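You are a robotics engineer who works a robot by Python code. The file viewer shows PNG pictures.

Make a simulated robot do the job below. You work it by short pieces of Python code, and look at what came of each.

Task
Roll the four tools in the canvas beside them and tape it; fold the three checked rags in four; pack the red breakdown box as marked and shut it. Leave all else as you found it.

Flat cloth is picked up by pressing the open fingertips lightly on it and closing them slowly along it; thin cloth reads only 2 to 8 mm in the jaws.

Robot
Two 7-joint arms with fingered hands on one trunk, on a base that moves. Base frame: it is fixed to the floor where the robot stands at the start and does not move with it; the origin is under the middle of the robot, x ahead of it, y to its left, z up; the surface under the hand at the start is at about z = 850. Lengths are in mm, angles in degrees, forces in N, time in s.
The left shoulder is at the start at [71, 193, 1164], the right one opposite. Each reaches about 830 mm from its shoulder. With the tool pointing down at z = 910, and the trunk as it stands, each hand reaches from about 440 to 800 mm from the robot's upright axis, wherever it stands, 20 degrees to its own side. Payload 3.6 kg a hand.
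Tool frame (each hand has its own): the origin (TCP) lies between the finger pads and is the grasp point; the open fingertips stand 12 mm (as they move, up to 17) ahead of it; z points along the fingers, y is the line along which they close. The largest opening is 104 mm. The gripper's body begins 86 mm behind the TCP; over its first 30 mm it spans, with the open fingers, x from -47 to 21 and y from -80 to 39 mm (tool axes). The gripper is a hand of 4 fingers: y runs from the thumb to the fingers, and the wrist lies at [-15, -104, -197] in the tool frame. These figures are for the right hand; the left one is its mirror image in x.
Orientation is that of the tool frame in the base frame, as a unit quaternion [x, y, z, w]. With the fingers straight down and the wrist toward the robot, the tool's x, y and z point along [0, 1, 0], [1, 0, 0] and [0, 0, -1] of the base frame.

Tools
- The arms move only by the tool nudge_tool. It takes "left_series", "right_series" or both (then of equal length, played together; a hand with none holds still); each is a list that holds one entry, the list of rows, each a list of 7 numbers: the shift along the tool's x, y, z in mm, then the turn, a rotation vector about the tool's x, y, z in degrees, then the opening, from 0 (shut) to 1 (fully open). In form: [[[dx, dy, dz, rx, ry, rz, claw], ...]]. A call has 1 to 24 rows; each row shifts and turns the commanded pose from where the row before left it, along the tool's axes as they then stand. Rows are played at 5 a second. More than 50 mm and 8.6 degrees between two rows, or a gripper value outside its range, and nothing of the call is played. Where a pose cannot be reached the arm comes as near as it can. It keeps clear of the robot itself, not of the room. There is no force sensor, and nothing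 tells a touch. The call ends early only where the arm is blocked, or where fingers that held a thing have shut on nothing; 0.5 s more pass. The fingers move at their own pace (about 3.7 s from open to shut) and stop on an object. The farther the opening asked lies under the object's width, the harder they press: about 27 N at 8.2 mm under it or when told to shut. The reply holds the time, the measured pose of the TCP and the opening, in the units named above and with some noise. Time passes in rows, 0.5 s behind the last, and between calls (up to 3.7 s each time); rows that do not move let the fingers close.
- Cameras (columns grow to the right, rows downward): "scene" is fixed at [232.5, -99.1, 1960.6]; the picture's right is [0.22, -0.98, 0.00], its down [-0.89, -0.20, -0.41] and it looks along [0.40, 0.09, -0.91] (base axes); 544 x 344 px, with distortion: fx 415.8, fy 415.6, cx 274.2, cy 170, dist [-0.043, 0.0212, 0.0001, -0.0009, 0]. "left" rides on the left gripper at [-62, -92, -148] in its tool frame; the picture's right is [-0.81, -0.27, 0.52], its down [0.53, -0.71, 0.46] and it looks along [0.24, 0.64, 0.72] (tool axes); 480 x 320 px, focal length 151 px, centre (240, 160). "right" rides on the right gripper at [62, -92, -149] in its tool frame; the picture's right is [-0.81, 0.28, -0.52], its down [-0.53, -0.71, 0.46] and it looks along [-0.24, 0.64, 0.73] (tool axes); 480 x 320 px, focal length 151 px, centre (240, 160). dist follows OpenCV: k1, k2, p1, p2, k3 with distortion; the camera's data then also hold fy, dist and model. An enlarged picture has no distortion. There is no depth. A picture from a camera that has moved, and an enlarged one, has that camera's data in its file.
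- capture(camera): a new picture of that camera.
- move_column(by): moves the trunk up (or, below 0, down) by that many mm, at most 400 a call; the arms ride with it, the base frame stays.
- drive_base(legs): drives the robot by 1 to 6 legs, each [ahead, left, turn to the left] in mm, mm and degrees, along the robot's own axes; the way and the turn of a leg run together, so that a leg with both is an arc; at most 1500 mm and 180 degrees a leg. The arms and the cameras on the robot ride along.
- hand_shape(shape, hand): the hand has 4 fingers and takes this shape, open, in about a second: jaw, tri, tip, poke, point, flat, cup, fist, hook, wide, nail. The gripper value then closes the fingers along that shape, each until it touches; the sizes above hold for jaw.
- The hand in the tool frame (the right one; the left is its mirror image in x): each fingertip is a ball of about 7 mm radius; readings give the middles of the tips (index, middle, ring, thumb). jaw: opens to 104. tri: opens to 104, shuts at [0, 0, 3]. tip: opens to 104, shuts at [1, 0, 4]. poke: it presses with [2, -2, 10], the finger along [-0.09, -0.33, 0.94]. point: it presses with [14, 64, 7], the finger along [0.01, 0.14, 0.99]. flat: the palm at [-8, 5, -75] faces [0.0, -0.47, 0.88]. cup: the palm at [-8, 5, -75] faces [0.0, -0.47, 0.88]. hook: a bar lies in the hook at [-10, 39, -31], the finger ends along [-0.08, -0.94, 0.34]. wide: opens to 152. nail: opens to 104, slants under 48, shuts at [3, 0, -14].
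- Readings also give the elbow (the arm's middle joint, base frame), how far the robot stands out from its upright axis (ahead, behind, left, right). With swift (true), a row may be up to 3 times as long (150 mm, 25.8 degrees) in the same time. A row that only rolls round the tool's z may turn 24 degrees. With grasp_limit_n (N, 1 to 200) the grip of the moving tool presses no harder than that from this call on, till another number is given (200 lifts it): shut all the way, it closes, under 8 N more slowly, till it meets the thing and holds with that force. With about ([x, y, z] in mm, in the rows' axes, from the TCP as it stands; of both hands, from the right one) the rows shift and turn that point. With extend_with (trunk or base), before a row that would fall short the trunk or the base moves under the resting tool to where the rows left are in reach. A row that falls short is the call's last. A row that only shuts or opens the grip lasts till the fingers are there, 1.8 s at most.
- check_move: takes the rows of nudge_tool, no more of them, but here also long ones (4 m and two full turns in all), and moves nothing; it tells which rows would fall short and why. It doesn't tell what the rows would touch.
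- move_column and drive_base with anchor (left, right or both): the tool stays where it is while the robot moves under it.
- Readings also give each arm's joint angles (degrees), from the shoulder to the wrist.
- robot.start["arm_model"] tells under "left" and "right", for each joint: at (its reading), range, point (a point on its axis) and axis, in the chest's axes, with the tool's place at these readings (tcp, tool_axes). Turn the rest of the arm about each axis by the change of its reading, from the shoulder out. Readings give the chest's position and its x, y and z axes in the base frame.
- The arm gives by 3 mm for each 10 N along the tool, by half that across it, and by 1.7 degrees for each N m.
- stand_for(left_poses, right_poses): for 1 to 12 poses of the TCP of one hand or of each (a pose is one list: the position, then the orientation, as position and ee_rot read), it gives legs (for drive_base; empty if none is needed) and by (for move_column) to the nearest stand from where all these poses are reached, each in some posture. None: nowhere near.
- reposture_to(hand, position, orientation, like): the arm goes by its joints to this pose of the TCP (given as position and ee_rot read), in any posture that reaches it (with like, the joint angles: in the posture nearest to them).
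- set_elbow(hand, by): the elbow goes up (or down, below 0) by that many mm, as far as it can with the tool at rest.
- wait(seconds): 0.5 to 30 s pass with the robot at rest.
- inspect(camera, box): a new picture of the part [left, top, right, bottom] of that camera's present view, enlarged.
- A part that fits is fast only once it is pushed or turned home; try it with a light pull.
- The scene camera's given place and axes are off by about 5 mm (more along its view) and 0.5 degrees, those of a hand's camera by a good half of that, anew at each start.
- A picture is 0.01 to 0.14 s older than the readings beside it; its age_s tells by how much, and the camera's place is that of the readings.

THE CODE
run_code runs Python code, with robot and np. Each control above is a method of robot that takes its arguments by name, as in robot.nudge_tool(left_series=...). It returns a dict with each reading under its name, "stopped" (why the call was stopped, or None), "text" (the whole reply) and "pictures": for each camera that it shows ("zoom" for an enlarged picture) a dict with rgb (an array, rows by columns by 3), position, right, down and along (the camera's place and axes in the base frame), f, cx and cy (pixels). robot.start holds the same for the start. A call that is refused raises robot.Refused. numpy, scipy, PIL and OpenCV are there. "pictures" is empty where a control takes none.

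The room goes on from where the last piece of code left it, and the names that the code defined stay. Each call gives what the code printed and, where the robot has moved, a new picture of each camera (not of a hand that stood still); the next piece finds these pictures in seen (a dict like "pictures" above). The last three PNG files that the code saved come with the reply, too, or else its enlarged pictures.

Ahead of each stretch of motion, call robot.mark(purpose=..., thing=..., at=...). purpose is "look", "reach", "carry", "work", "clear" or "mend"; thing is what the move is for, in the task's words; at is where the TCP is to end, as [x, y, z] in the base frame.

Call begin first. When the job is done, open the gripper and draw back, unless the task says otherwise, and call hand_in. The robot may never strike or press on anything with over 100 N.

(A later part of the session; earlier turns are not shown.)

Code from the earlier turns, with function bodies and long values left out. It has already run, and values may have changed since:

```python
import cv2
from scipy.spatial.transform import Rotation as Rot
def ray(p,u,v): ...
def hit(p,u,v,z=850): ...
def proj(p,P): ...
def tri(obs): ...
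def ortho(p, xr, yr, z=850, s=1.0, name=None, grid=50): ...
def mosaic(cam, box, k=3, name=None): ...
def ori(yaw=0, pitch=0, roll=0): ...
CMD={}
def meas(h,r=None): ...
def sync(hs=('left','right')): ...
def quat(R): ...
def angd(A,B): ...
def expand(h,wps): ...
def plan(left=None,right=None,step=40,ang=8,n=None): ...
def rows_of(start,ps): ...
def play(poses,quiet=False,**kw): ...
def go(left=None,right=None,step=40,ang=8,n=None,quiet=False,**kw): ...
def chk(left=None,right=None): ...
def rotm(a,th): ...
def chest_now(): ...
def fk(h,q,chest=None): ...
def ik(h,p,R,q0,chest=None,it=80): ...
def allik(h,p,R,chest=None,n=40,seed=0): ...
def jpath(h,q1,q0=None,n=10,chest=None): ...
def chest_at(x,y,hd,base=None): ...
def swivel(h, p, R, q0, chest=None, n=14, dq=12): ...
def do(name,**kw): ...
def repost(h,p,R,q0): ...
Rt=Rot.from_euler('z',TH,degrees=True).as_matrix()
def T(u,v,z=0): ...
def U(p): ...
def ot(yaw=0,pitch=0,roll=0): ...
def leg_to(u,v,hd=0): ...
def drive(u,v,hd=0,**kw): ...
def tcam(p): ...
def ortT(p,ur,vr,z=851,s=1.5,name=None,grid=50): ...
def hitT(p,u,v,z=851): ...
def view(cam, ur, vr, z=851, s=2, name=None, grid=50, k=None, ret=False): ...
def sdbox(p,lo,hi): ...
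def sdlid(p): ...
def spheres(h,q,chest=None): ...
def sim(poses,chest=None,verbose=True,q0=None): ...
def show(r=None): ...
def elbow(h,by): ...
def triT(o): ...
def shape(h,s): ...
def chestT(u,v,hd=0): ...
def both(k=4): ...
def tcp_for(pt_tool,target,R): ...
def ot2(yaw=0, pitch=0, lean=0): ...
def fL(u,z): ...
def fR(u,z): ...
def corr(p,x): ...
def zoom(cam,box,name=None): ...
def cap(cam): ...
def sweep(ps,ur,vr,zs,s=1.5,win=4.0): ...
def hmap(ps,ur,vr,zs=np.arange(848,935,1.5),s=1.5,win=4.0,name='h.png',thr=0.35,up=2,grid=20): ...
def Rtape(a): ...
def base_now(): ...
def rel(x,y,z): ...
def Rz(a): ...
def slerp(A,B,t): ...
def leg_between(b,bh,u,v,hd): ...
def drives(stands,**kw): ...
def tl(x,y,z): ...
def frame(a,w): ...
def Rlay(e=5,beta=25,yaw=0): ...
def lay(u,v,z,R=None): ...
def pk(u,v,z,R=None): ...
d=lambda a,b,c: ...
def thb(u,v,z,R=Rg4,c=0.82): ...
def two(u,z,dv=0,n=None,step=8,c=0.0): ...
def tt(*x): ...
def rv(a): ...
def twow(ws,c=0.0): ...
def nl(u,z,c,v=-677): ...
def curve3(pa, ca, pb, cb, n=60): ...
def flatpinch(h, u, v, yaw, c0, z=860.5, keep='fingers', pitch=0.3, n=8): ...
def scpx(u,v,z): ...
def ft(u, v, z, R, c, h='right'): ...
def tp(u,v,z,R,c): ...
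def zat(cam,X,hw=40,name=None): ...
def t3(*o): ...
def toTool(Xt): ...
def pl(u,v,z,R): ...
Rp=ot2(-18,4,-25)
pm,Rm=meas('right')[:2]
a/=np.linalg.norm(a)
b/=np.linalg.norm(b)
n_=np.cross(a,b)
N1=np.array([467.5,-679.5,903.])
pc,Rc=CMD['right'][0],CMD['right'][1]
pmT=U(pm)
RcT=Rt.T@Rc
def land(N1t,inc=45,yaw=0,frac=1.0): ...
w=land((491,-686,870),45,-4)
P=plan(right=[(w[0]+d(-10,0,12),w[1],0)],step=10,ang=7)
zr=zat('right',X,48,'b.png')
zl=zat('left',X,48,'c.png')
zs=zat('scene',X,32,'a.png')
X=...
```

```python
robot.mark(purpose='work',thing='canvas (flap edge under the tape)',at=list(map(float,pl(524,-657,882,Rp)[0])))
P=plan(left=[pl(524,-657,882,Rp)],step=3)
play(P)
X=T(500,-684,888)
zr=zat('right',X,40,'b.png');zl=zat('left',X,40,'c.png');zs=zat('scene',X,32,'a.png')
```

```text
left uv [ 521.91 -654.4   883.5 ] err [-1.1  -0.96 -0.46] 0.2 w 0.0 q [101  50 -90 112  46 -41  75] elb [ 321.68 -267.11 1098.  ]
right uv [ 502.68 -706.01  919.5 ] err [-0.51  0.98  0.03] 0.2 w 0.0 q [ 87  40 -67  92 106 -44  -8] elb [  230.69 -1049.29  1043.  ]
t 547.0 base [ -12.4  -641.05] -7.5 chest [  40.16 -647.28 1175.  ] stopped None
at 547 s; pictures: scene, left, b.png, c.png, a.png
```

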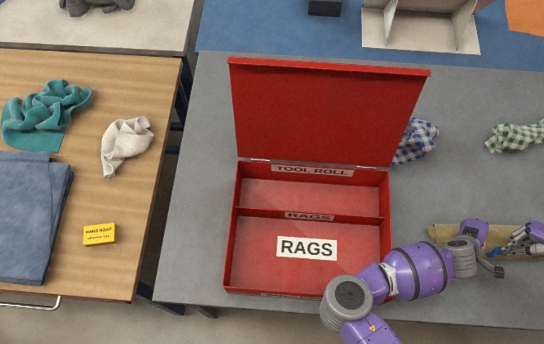

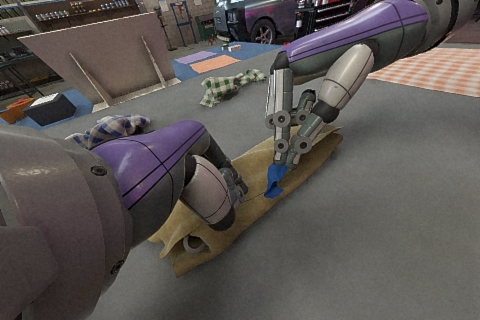

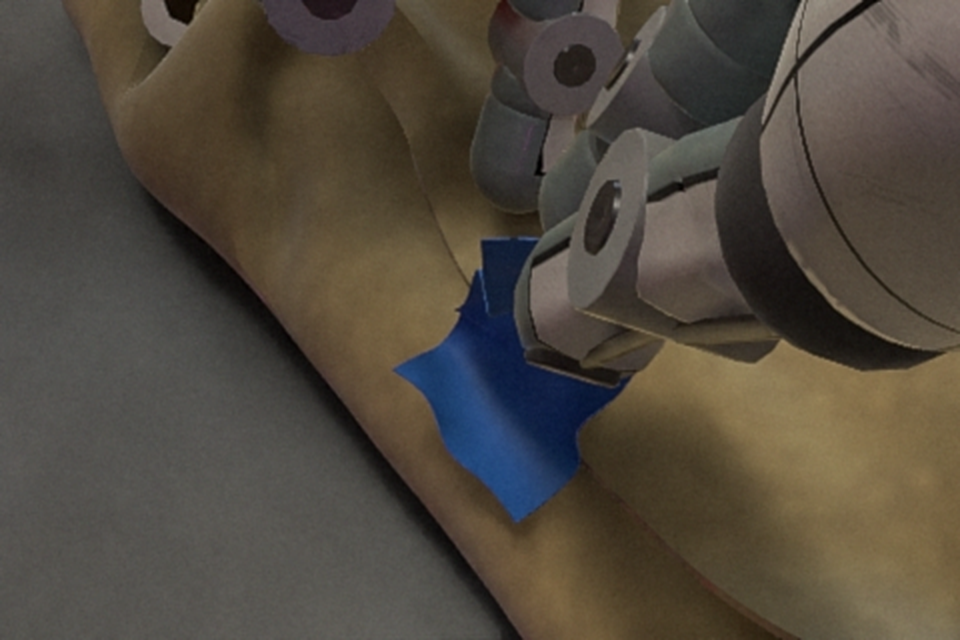

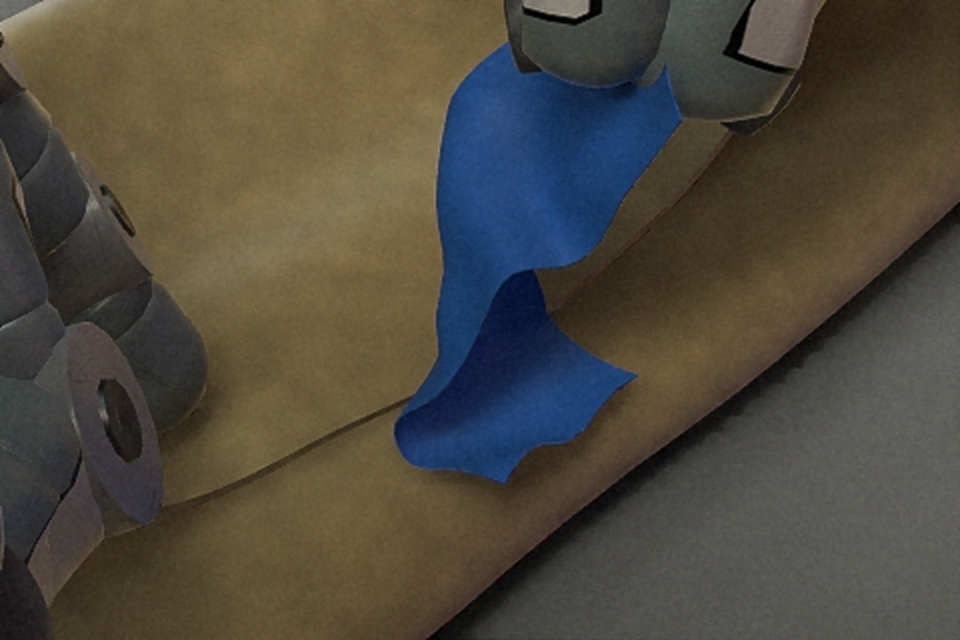

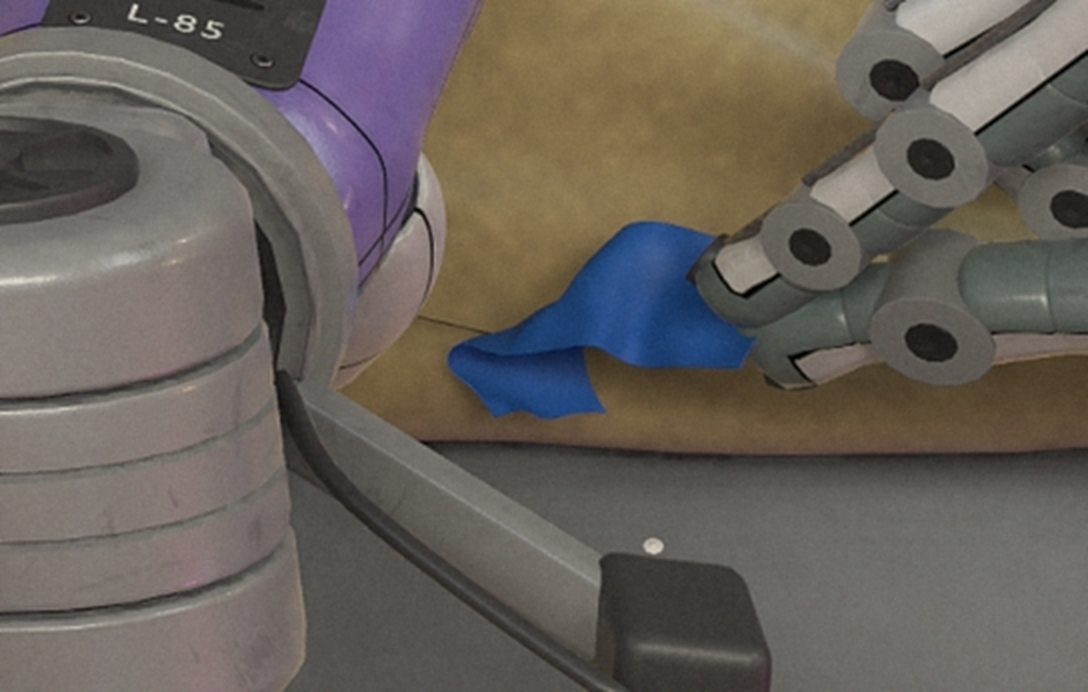

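```python
p0,R0_=CMD['right'][0],CMD['right'][1]
robot.mark(purpose='work',thing='tape strip (stick it across the seam)',at=list(map(float,p0+d(-10,0,3))))
go(right=[(p0+d(-10,0,3),R0_,0)],step=3.5,grasp_limit_n=25)
X=T(497,-684,888)
zr=zat('right',X,40,'b.png');zl=zat('left',X,40,'c.png');zs=zat('scene',X,32,'a.png')
```

```text
left uv [ 521.62 -654.36  883.5 ] err [-1.39 -0.91 -0.46] 0.2 w 0.0 q [101  50 -90 112  46 -41  75] elb [ 321.68 -267.11 1098.  ]
right uv [ 492.76 -706.73  922.3 ] err [-0.43  0.26 -0.17] 0.2 w 0.0 q [ 87  42 -67  95 105 -44  -6] elb [  224.7  -1055.47  1044.  ]
t 548.0 base [ -12.4  -641.05] -7.5 chest [  40.06 -647.27 1175.  ] stopped None
at 548 s; pictures: scene, right, b.png, c.png, a.png
```

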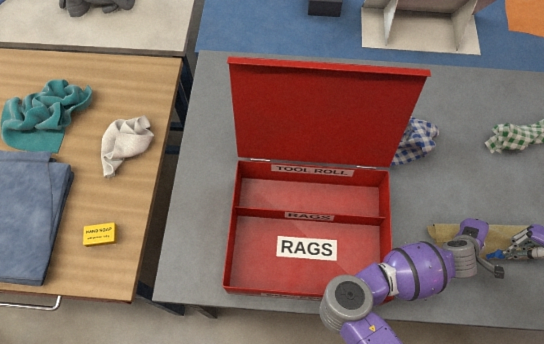

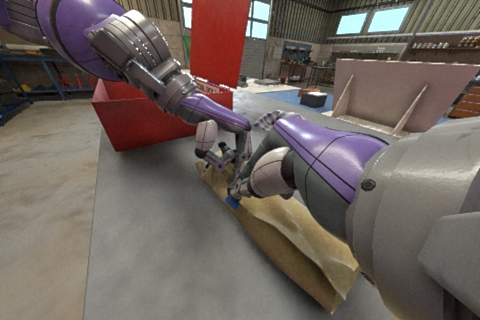

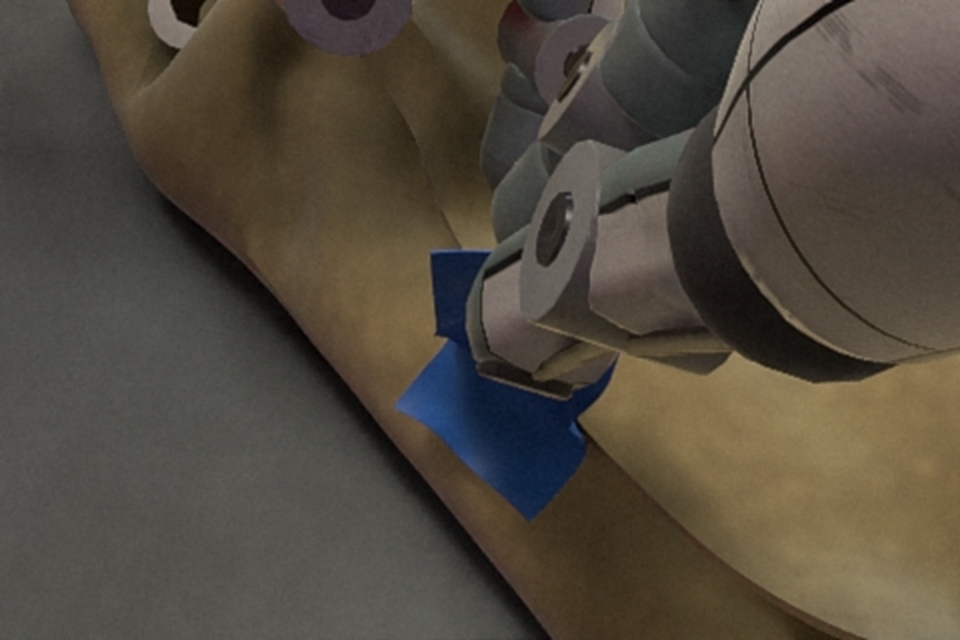

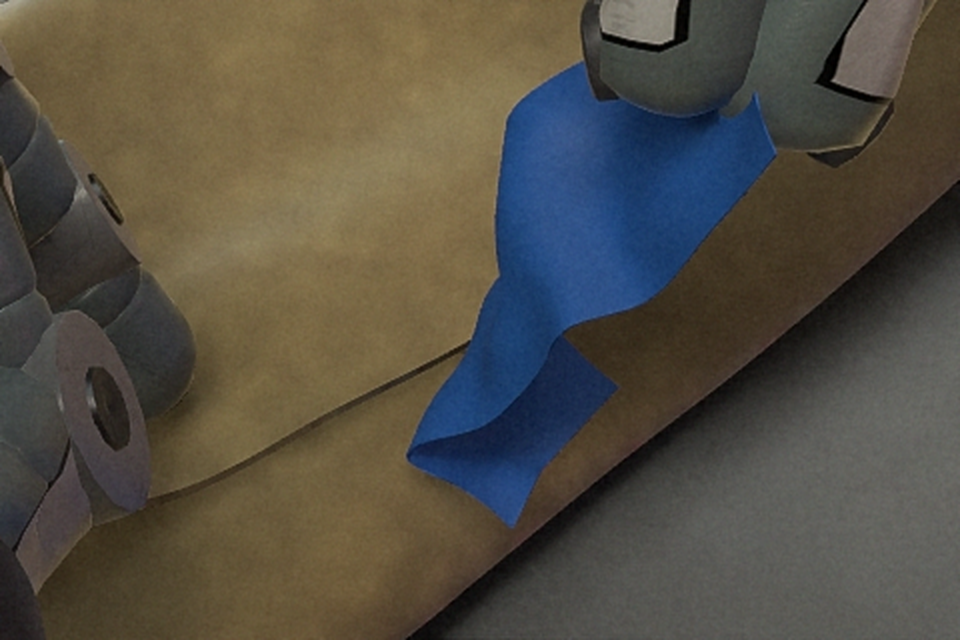

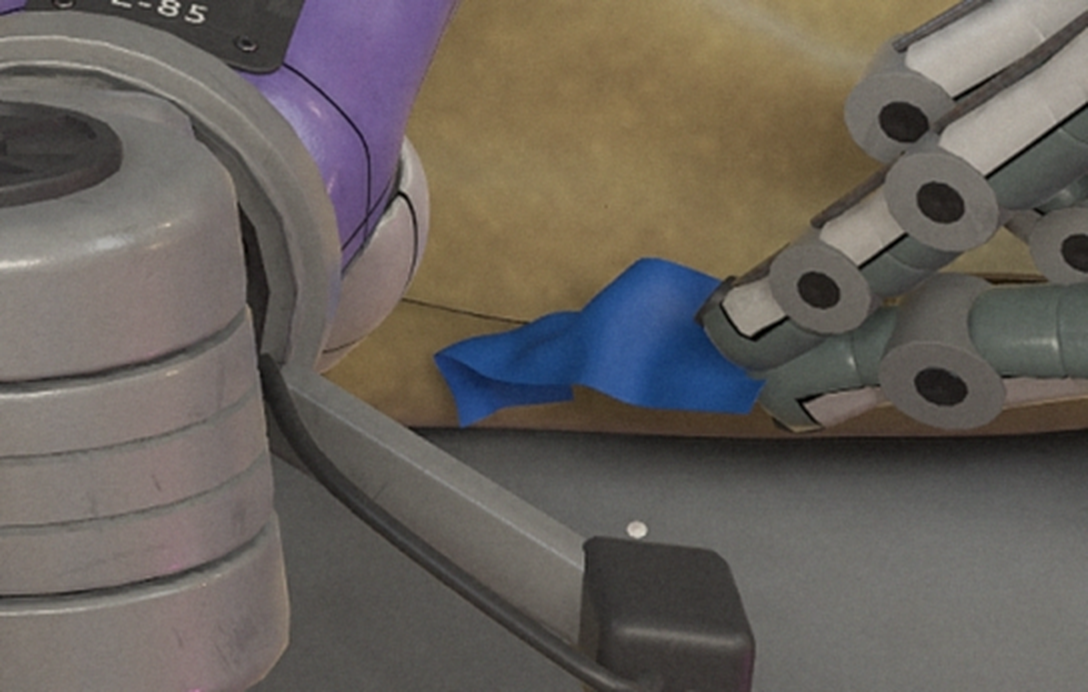

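```python
Rf=ot2(2,-26,17)
R0_=CMD['right'][1]
robot.mark(purpose='work',thing='tape strip (stick it across the seam)',at=list(map(float,tp(545,-694,888,Rf,0)[0])))
P=plan(right=[tp(510,-701,920,slerp(R0_,Rf,0.35),0),tp(531,-697,909,slerp(R0_,Rf,0.7),0),tp(543,-694,895,Rf,0)],step=7,ang=6)
s=sim(P)
```

```text
right rows 11 fail None {'box': (282, 'cam', 10), 'lid': (308, 'palm', 10), 'table': (61, 'palm', 10)} q [109.15  20.3  -85.66  75.51  82.46 -70.82  54.08] elb [ 317.6  -960.57 1119.32]
arm-arm 47 9
at 548 s; pictures: none, as the robot has not moved
```

```python
play(P,grasp_limit_n=25)
X=T(518,-688,884)
zr=zat('right',X,48,'b.png');zl=zat('left',X,48,'c.png');zs=zat('scene',X,32,'a.png')
```

```text
left uv [ 521.93 -654.3   883.9 ] err [-1.08 -0.86 -0.06] 0.2 w 0.0 q [101  50 -90 112  46 -41  75] elb [ 321.68 -267.11 1098.  ]
right uv [ 544.05 -695.27  897.9 ] err [-0.57  0.8  -0.28] 0.5 w 0.0 q [109  20 -85  75  82 -71  54] elb [ 318.12 -959.36 1119.  ]
t 550.6 base [ -12.4  -641.05] -7.5 chest [  40.2  -646.99 1175.3 ] stopped None
at 551 s; pictures: scene, right, b.png, c.png, a.png
```

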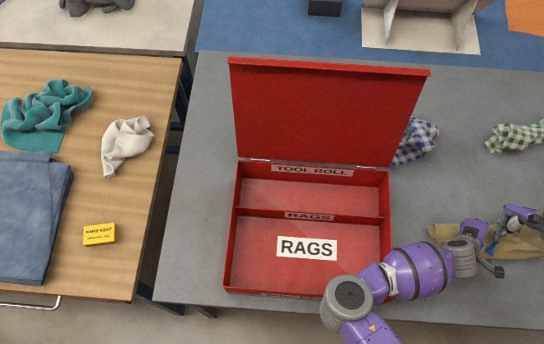

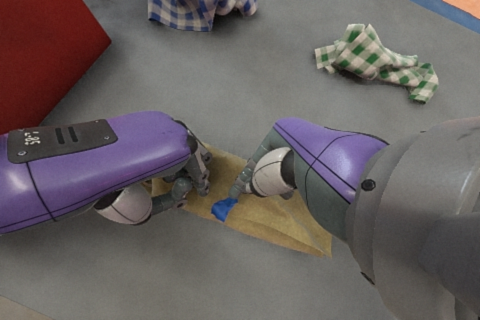

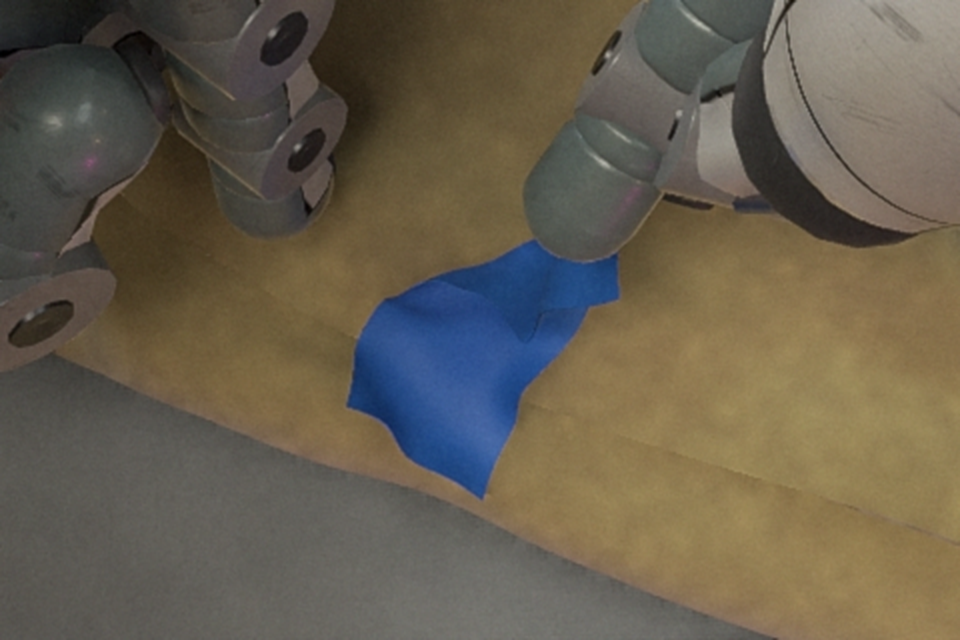

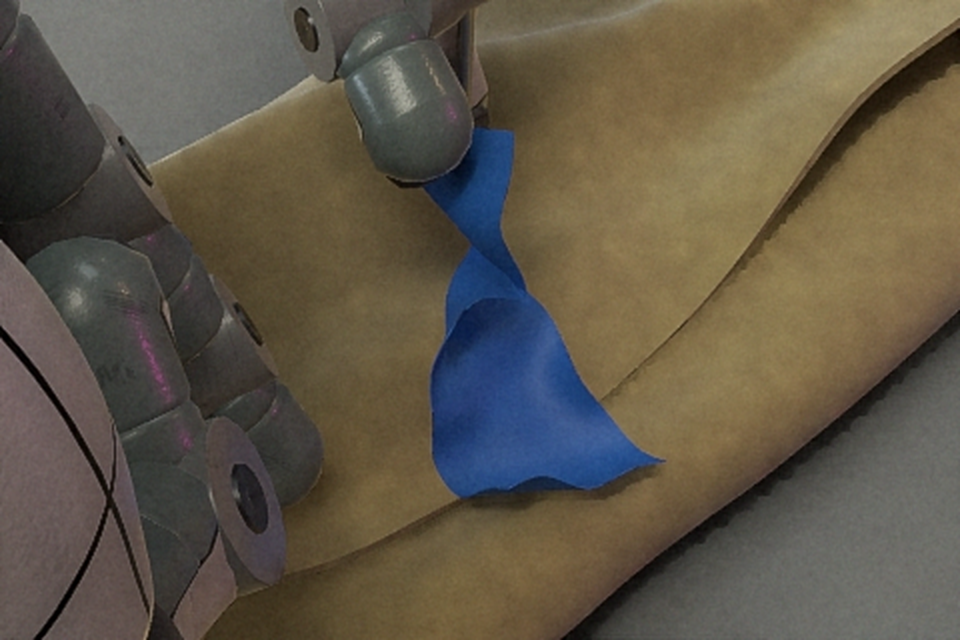

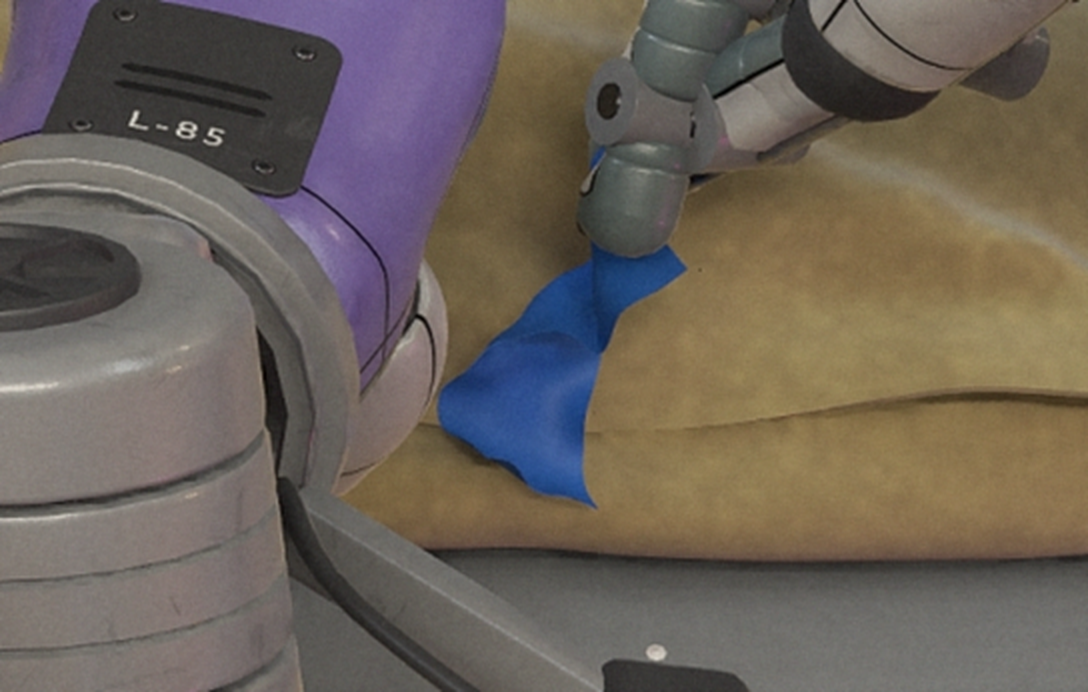

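```python
robot.mark(purpose='mend',thing='tape strip',at=list(map(float,T(506,-698,922))))
Rg=ot2(0,-14,20)
P=plan(right=[tp(528,-695,908,slerp(Rf,Rg,0.5),0),tp(505,-696,918,Rg,0)],step=6,ang=6)
s=sim(P);play(P,grasp_limit_n=14)
X=T(503,-686,890)
zr=zat('right',X,48,'b.png');zl=zat('left',X,48,'c.png');zs=zat('scene',X,32,'a.png')
```

```text
right rows 9 fail None {'box': (284, 'cam', 0), 'lid': (310, 'palm', 0), 'table': (65, 'palm', 0)} q [108.84  32.64 -85.84 102.15  67.78 -65.06  73.42] elb [  285.34 -1019.37  1122.08]
arm-arm 46 1
left uv [ 521.71 -654.37  884.  ] err [-1.29 -0.93  0.04] 0.2 w 0.0 q [101  50 -90 112  46 -41  75] elb [ 321.68 -267.11 1098.  ]
right uv [ 505.28 -697.5   920.6 ] err [-0.55  0.81 -0.72] 0.1 w 0.0 q [109  33 -86 102  68 -64  74] elb [  285.81 -1019.2   1123.  ]
t 552.9 base [ -12.4  -641.05] -7.5 chest [  39.98 -647.15 1175.4 ] stopped None
at 553 s; pictures: scene, right, b.png, c.png, a.png
```

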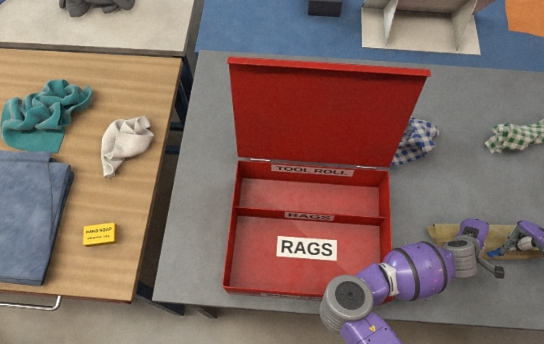

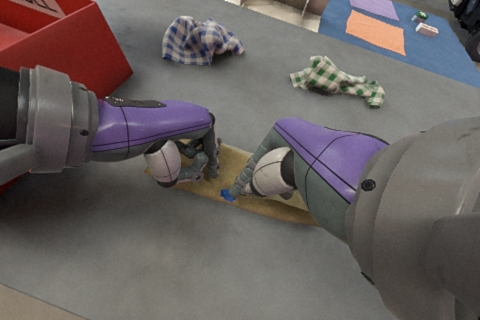

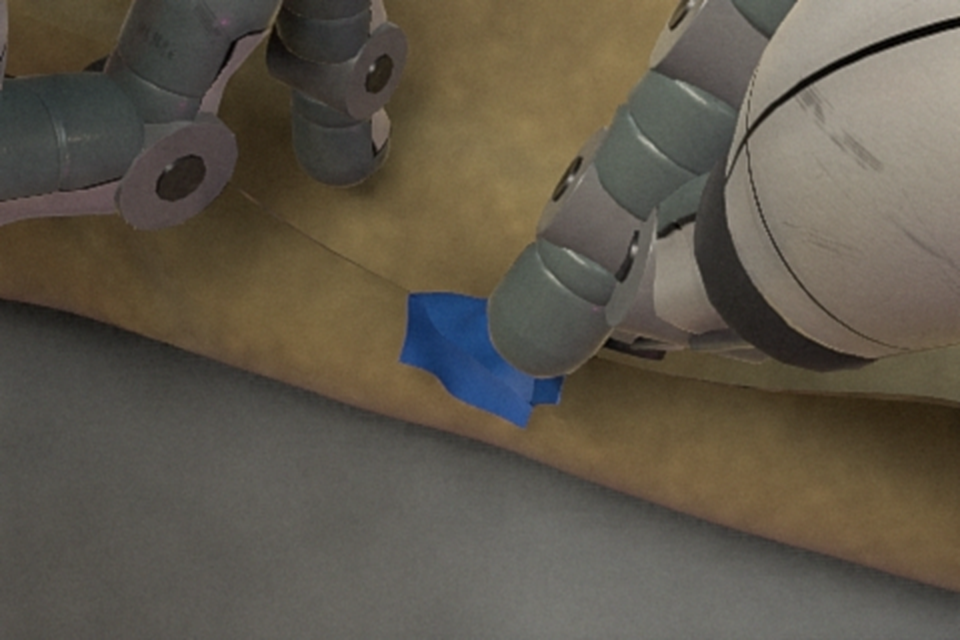

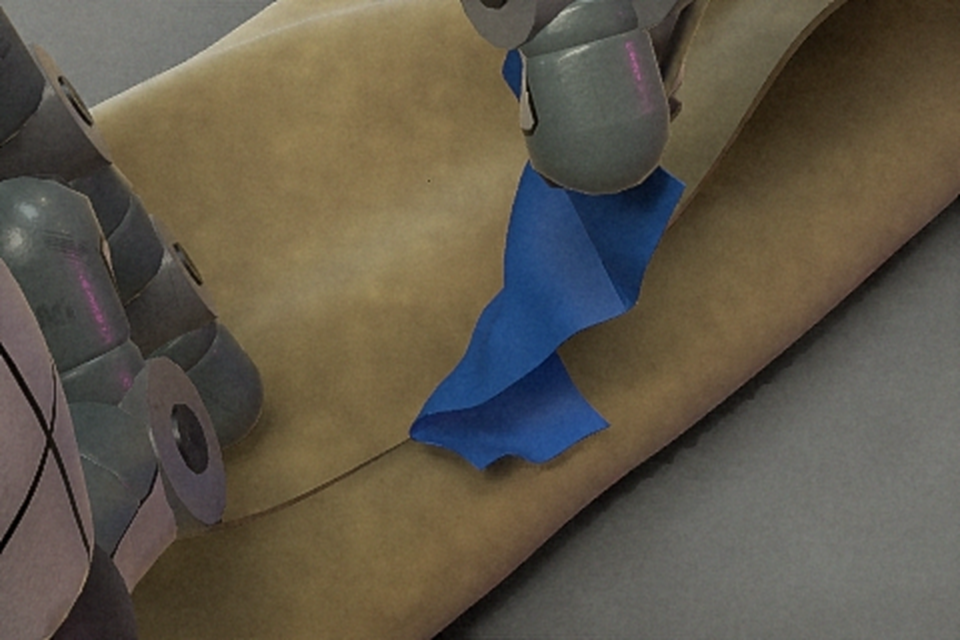

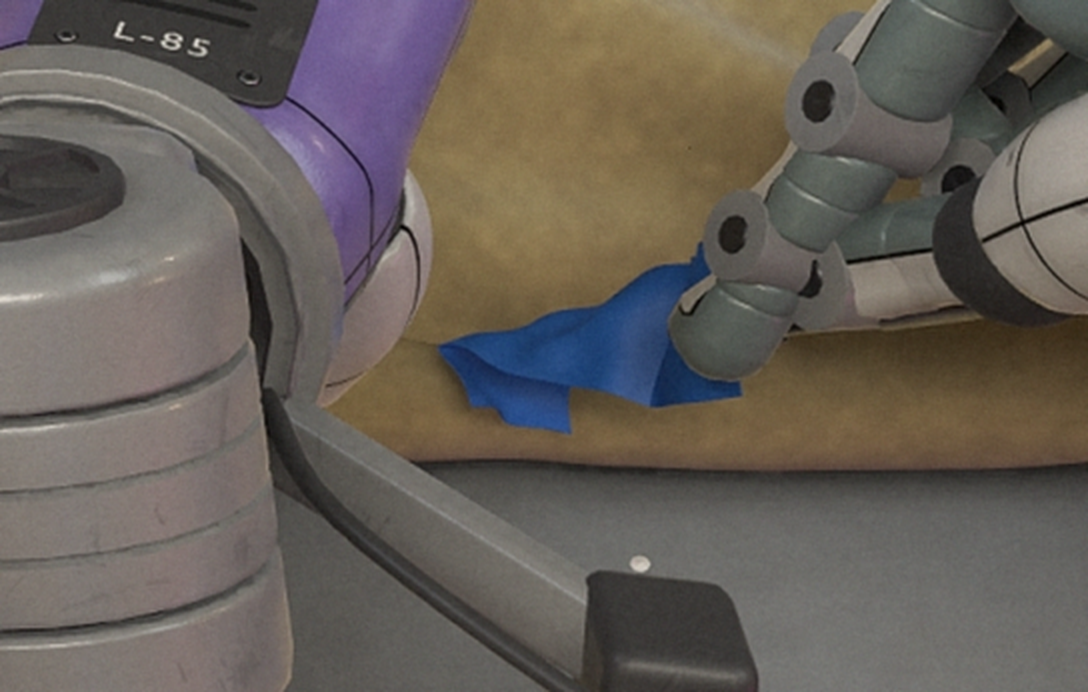

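```python
Rp2=ot2(-18,6,-30)
robot.mark(purpose='work',thing='tape strip (press its near end)',at=list(map(float,pl(498,-684,877,Rp2)[0])))
rr=[tp(513,-701,916,Rg,0)]
P=plan(left=[pl(523,-655,900,Rp2),pl(496,-664,900,Rp2),pl(497,-680,894,Rp2),pl(498,-684,877,Rp2)],right=rr,step=[9,14,8,4])
s=sim(P);play(P,grasp_limit_n=14)
X=T(503,-686,885)
zr=zat('right',X,48,'b.png');zl=zat('left',X,48,'c.png');zs=zat('scene',X,32,'a.png')
```

```text
left rows 13 fail None {'box': (23, 'forearm', 12), 'lid': (213, 'palm', 1), 'table': (47, 'palm', 12)} q [ 94.47  49.61 -87.42 115.91  36.32 -39.35  83.2 ] elb [ 316.18 -269.26 1076.44]
right rows 13 fail None {'box': (300, 'cam', 0), 'lid': (332, 'palm', 0), 'table': (88, 'palm', 12)} q [109.19  32.52 -86.47 100.11  68.7  -63.95  71.69] elb [  285.77 -1019.    1123.52]
arm-arm 40 7
left uv [ 496.36 -681.59  879.1 ] err [-0.67 -1.32  0.49] 0.4 w 0.0 q [ 94  49 -87 116  36 -40  84] elb [ 317.12 -270.46 1076.  ]
right uv [ 513.16 -702.94  918.7 ] err [-0.67  0.37 -0.62] 0.1 w 0.0 q [109  33 -86 100  69 -64  72] elb [  285.81 -1019.2   1122.  ]
t 555.9 base [ -12.4  -641.05] -7.5 chest [  40.06 -647.27 1175.1 ] stopped None
at 556 s; pictures: scene, right, left, b.png, c.png, a.png
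```

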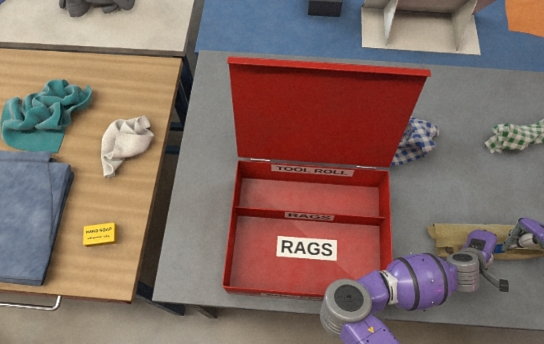

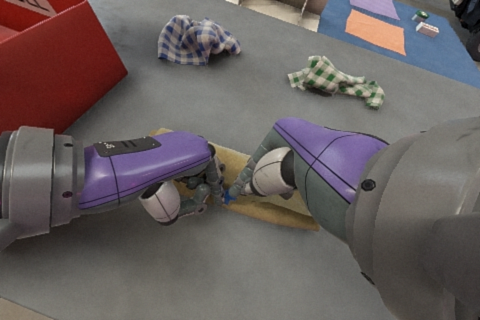

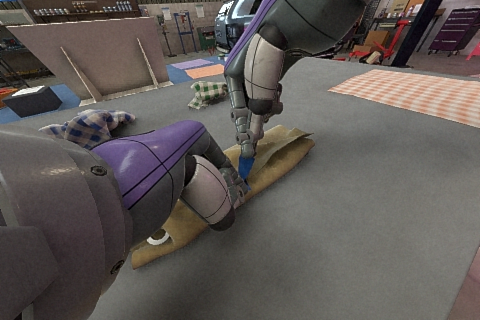

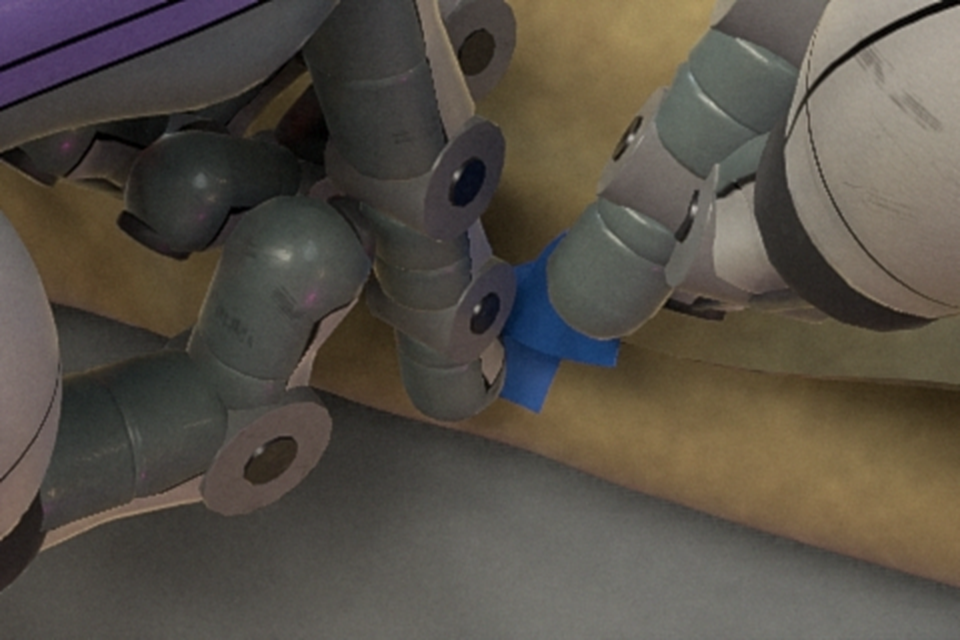

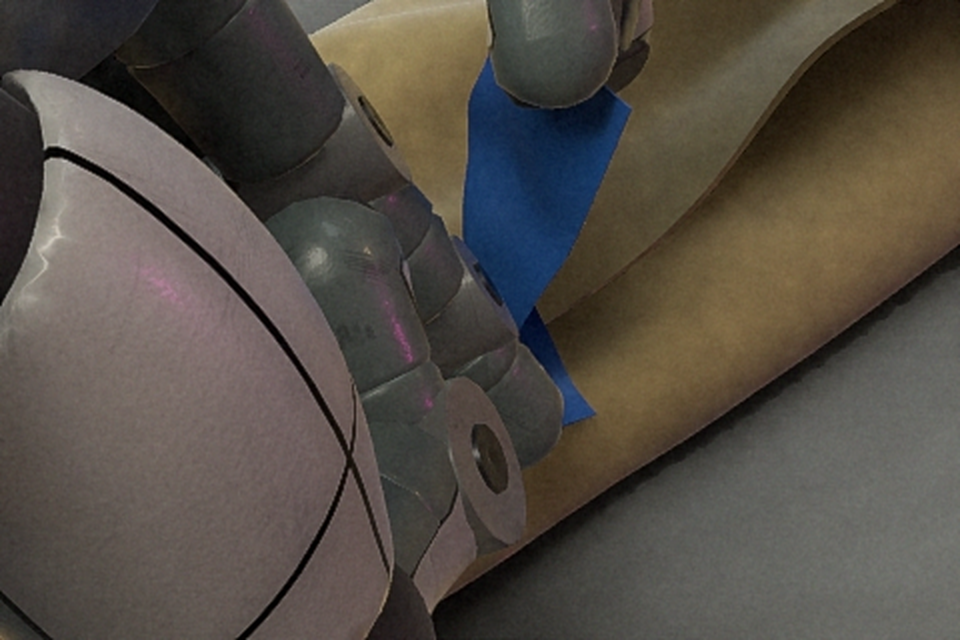

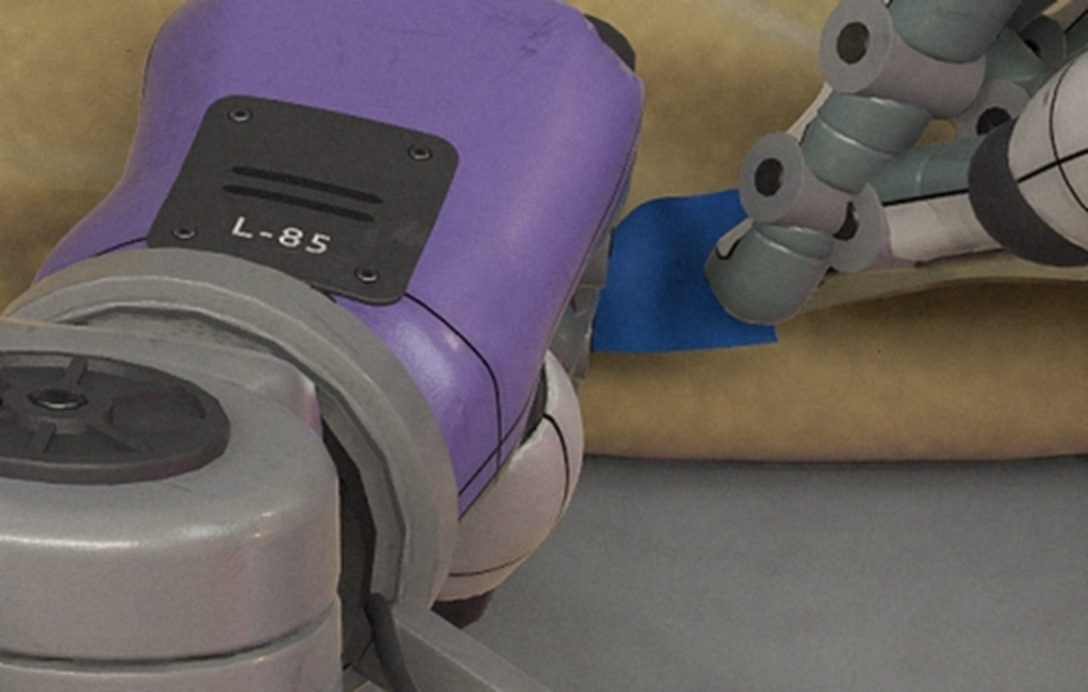

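```python
robot.mark(purpose='work',thing='tape strip (lay it over the seam)',at=list(map(float,tp(538,-697,899,Rg,0)[0])))
Rh=ot2(-4,-20,20)
P=plan(left=[pl(498.5,-684,875,Rp2)],right=[tp(526,-699,909,slerp(Rg,Rh,0.5),0),tp(538,-697,898,Rh,0)],step=5)
s=sim(P);play(P,grasp_limit_n=14,quiet=True)
X=T(520,-688,888)
zl=zat('left',X,48,'a.png')
go(right=[tp(538,-697,898,Rh,0.25)],n=1,quiet=True)
robot.mark(purpose='clear',thing='tape strip',at=list(map(float,tp(545,-712,925,Rh,0)[0])))
go(right=[tp(543,-712,925,Rh,0.25)],step=12)
zr=zat('right',X,48,'b.png');zl=zat('left',X,48,'c.png')
```

```text
left rows 7 fail None {'box': (22, 'forearm', 6), 'lid': (251, 'flange', 1), 'table': (45, 'palm', 6)} q [ 94.45  49.54 -87.63 115.67  36.11 -39.08  83.3 ] elb [ 316.33 -269.63 1075.76]
right rows 7 fail None {'box': (291, 'cam', 6), 'lid': (322, 'palm', 6), 'table': (66, 'palm', 6)} q [108.3   26.69 -86.3   87.88  73.98 -65.48  68.67] elb [ 301.8  -991.95 1116.62]
arm-arm 41 0
left uv [ 496.37 -681.49  877.1 ] err [-1.15 -1.22  0.49] 0.4 w 0.0 q [ 94  49 -87 116  35 -40  84] elb [ 316.13 -270.31 1075.  ]
right uv [ 543.19 -713.65  927.7 ] err [-0.81  0.73 -0.51] 0.3 w 29.2 q [110  28 -84  88  76 -68  66] elb [ 298.84 -999.93 1127.  ]
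t 560.0 base [ -12.4  -641.05] -7.5 chest [  40.06 -647.27 1175.1 ] stopped None
at 560 s; pictures: scene, right, a.png, b.png, c.png
```

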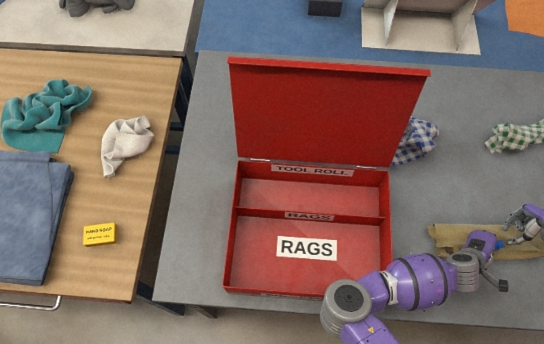

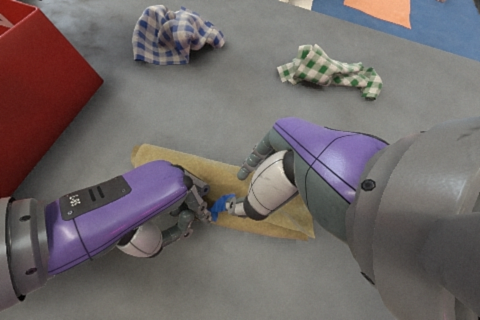

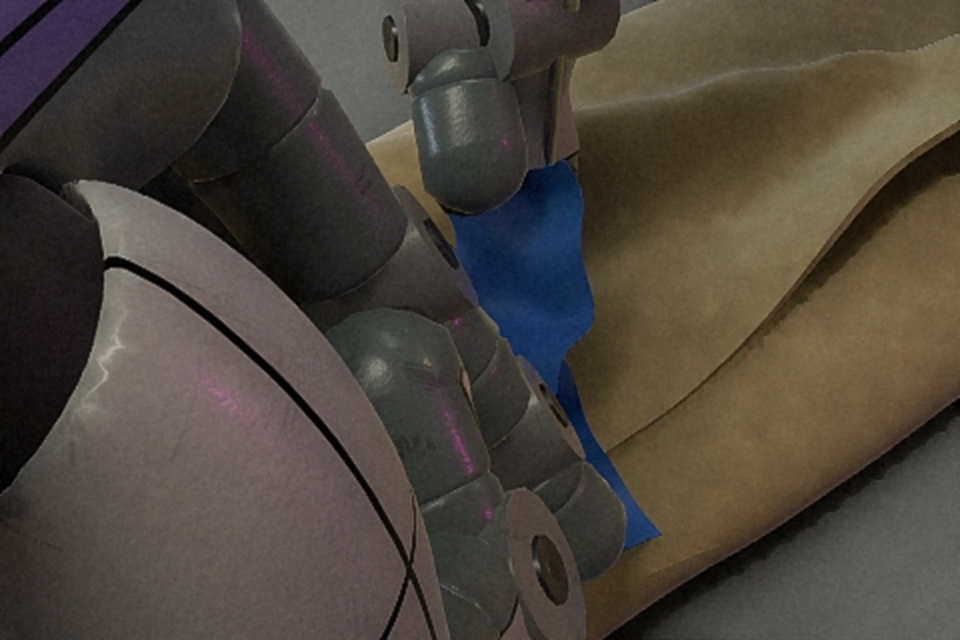

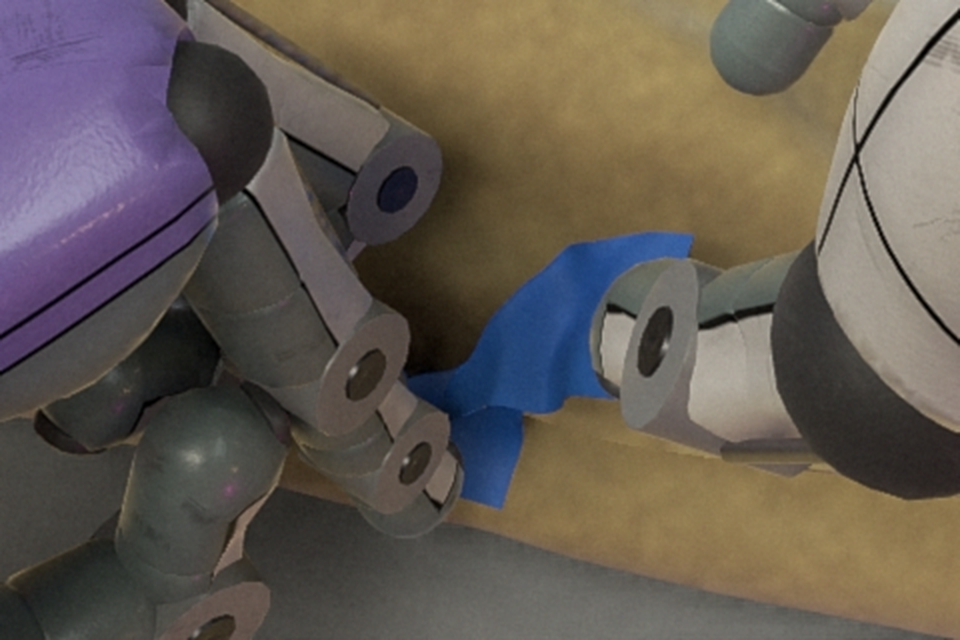

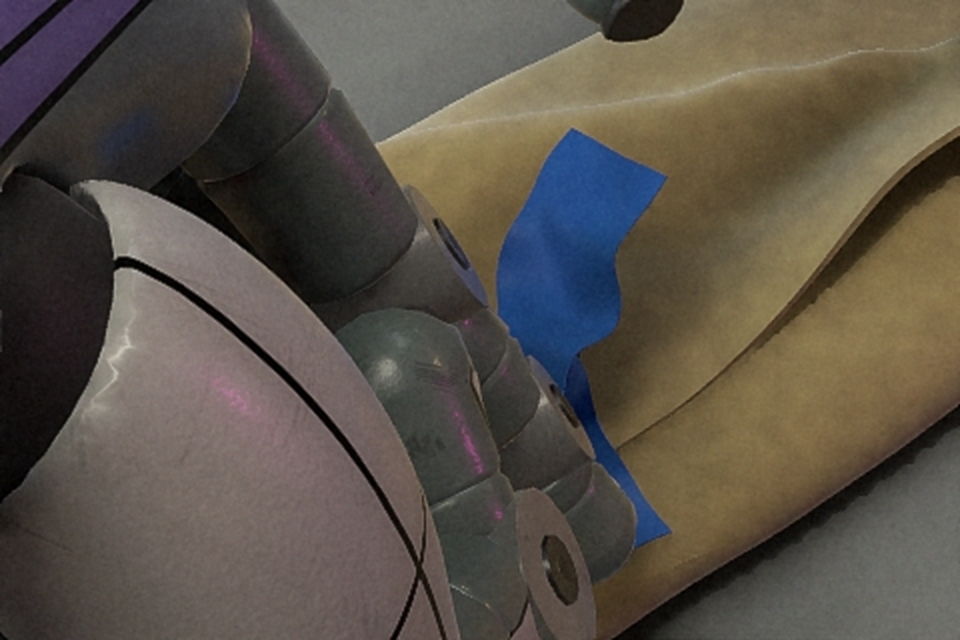

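```python
zs=zat('scene',X,32,'a.png')
print(t3((zl,572,128),(zr,693,235)))
```

```text
(array([ 539.85, -712.7 ,  894.55]), array([1.1, 1.1]))
at 560 s; pictures: a.png
```

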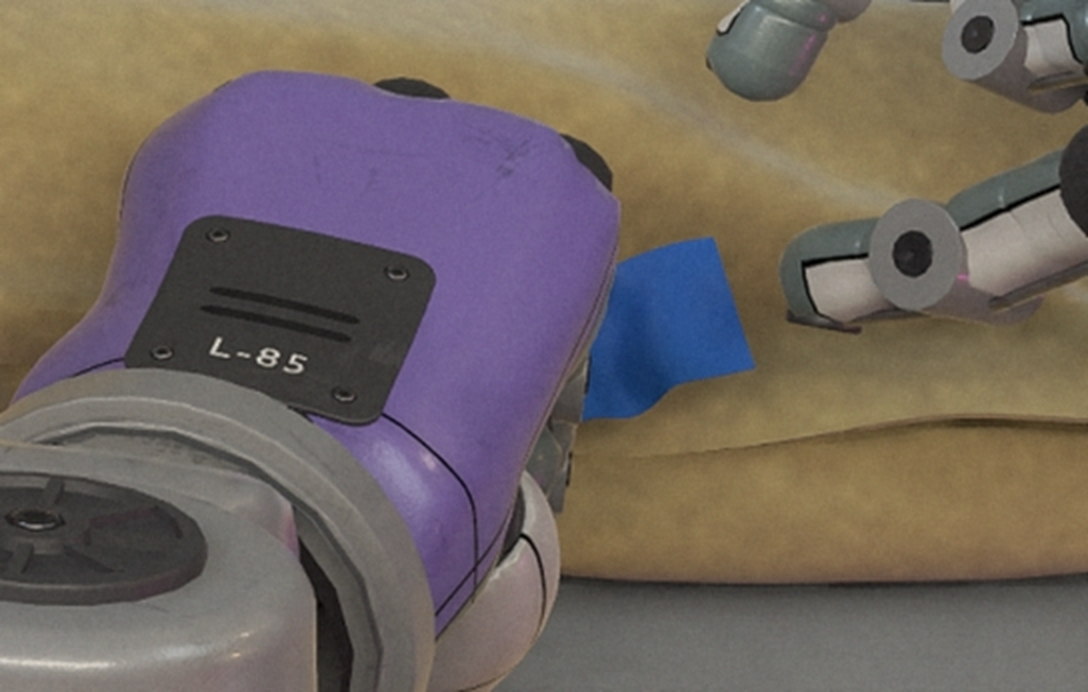

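```python
print('P1',t3((zl,572,128),(zr,693,235),(zs,714,237)))
print('P2',t3((zl,668,177),(zs,755,368)))
def up(z):
    q=dict(z);q['rgb']=cv2.resize(z['rgb'],None,fx=2,fy=2);q['f']=z['f']*2;q['cx']=z['cx']*2+0.5;q['cy']=z['cy']*2+0.5
    if 'fy' in z: q['fy']=z['fy']*2
    return q
ZL,ZR,ZS=up(zl),up(zr),up(zs)
print('near(left) edge')
curve3(ZR,[(610,398),(575,398),(530,414),(490,407),(450,420)],ZL,[(668,177),(640,215),(617,255),(620,300),(610,335),(580,352),(566,385)])
print('far(right) edge')
curve3(ZR,[(650,232),(572,245),(520,290),(480,340),(455,370)],ZL,[(572,128),(545,170),(515,225),(498,265),(500,310),(515,335),(560,400)])
print('right edge low',t3((zl,671,533),(zr,503,508)),t3((zl,580,352),(zr,523,414)))
```

```text
P1 (array([ 539.79, -713.06,  895.37]), array([1.1, 1.5, 1.1]))
P2 (array([ 518.17, -714.99,  899.36]), array([0.3, 0.3]))
near(left) edge
(610, 398) (0.0, array([ 516.6, -707. ,  894.3]), array([627., 237.]))
(575, 398) (0.2, array([ 515.5, -702.4,  879.8]), array([609., 336.]))
(530, 414) (0.0, array([ 511.8, -696.9,  884.3]), array([588., 347.]))
(490, 407) (1.4, array([ 510.7, -691.8,  881.8]), array([567., 383.]))
(450, 420) (3.6, array([ 507.1, -688.3,  887.2]), array([566., 385.]))
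far(right) edge
(650, 232) (0.0, array([ 540.6, -705.9,  883.6]), array([527., 204.]))
(572, 245) (2.0, array([ 535.3, -696.3,  881.2]), array([498., 265.]))
(520, 290) (2.2, array([ 526.4, -691.7,  890.9]), array([498., 265.]))
(480, 340) (1.0, array([ 518.6, -688.6,  899.1]), array([499., 263.]))
(455, 370) (0.2, array([ 514.2, -686.7,  903.2]), array([498., 265.]))
right edge low (array([ 497.17, -697.4 ,  860.24]), array([1., 1.])) (array([ 511.61, -695.83,  884.31]), array([0.2, 0.2]))
at 560 s; pictures: none, as the robot has not moved
```

```python
fd=np.array([-0.09,-0.33,0.94])
for y_,p_,l_ in ((20,30,22),(25,35,18),(35,40,10),(15,35,28)):
    R=ot2(y_,p_,l_);print(y_,p_,l_,np.round(Rt.T@R@fd,2))
    P=plan(right=[pk(505,-735,925,R),pk(503,-724,890,R),pk(540,-686,886,R)]);s=sim(P)
```

```text
20 30 22 [ 0.06  0.31 -0.95]
right rows 10 fail None {'box': (296, 'palm', 9), 'lid': (328, 'palm', 9), 'table': (58, 'palm', 9)} q [ 82.77  41.58 -77.57 105.81  17.59 -22.17  67.68] elb [  214.15 -1052.42  1023.91]
arm-arm 23 9
25 35 18 [ 0.15  0.29 -0.94]
right rows 11 fail None {'box': (295, 'palm', 10), 'lid': (329, 'palm', 10), 'table': (53, 'palm', 10)} q [ 79.69  41.77 -75.49 105.09  12.2  -17.46  65.13] elb [  206.21 -1052.38  1014.2 ]
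arm-arm 22 10
35 40 10 [ 0.25  0.26 -0.93]
right rows 12 fail None {'box': (293, 'palm', 11), 'lid': (328, 'palm', 11), 'table': (49, 'palm', 11)} q [ 78.11  41.94 -74.49 103.18  11.06 -10.39  56.77] elb [  201.68 -1052.66  1009.5 ]
arm-arm 19 11
15 35 28 [ 0.13  0.41 -0.9 ]
right rows 11 fail None {'box': (302, 'palm', 10), 'lid': (336, 'palm', 10), 'table': (45, 'palm', 10)} q [ 73.73  41.09 -70.41 105.09   4.24 -17.16  76.78] elb [  192.79 -1048.15   994.73]
arm-arm 28 10
at 560 s; pictures: none, as the robot has not moved
```

```python
Rw=ot2(15,24,28)
robot.mark(purpose='mend',thing='tape strip (turn its far half back over)',at=list(map(float,pk(540,-688,890,Rw)[0])))
go(right=[(T(530,-730,938),ot2(0,-12,22),0.25)],quiet=True)
shape('right','poke')
P=plan(right=[pk(503,-735,912,Rw),pk(504,-727,892,Rw),pk(515,-710,892,Rw),pk(524,-699,897,Rw),pk(534,-690,897,Rw)],step=[20,10,6,5,5])
s=sim(P);play(P)
X=T(525,-695,888)
zr=zat('right',X,48,'b.png');zl=zat('left',X,48,'c.png');zs=zat('scene',X,32,'a.png')
```

```text
right poke 0.0 [[2.0, 3.9, 3.4], [-8.7, -3.0, -44.6], [-24.4, -6.9, -48.5], [12.1, 1.6, -39.3]]
right rows 19 fail None {'box': (303, 'palm', 18), 'lid': (334, 'palm', 18), 'table': (63, 'palm', 11)} q [ 86.7   43.09 -79.17 107.59  27.61 -25.23  69.12] elb [  217.9  -1059.47  1039.96]
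arm-arm 32 18
left uv [ 496.78 -681.45  876.7 ] err [-0.74 -1.18  0.09] 0.4 w 0.0 q [ 94  49 -87 116  35 -40  84] elb [ 316.13 -270.31 1075.  ]
right uv [ 531.26 -692.93  897.6 ] err [-1.13  0.79 -0.39] 0.4 w 0.0 q [ 86  43 -79 108  28 -25  68] elb [  217.03 -1059.36  1039.  ]
t 566.9 base [ -12.4  -641.05] -7.5 chest [  40.08 -647.17 1175.7 ] stopped None
at 567 s; pictures: scene, right, b.png, c.png, a.png
```

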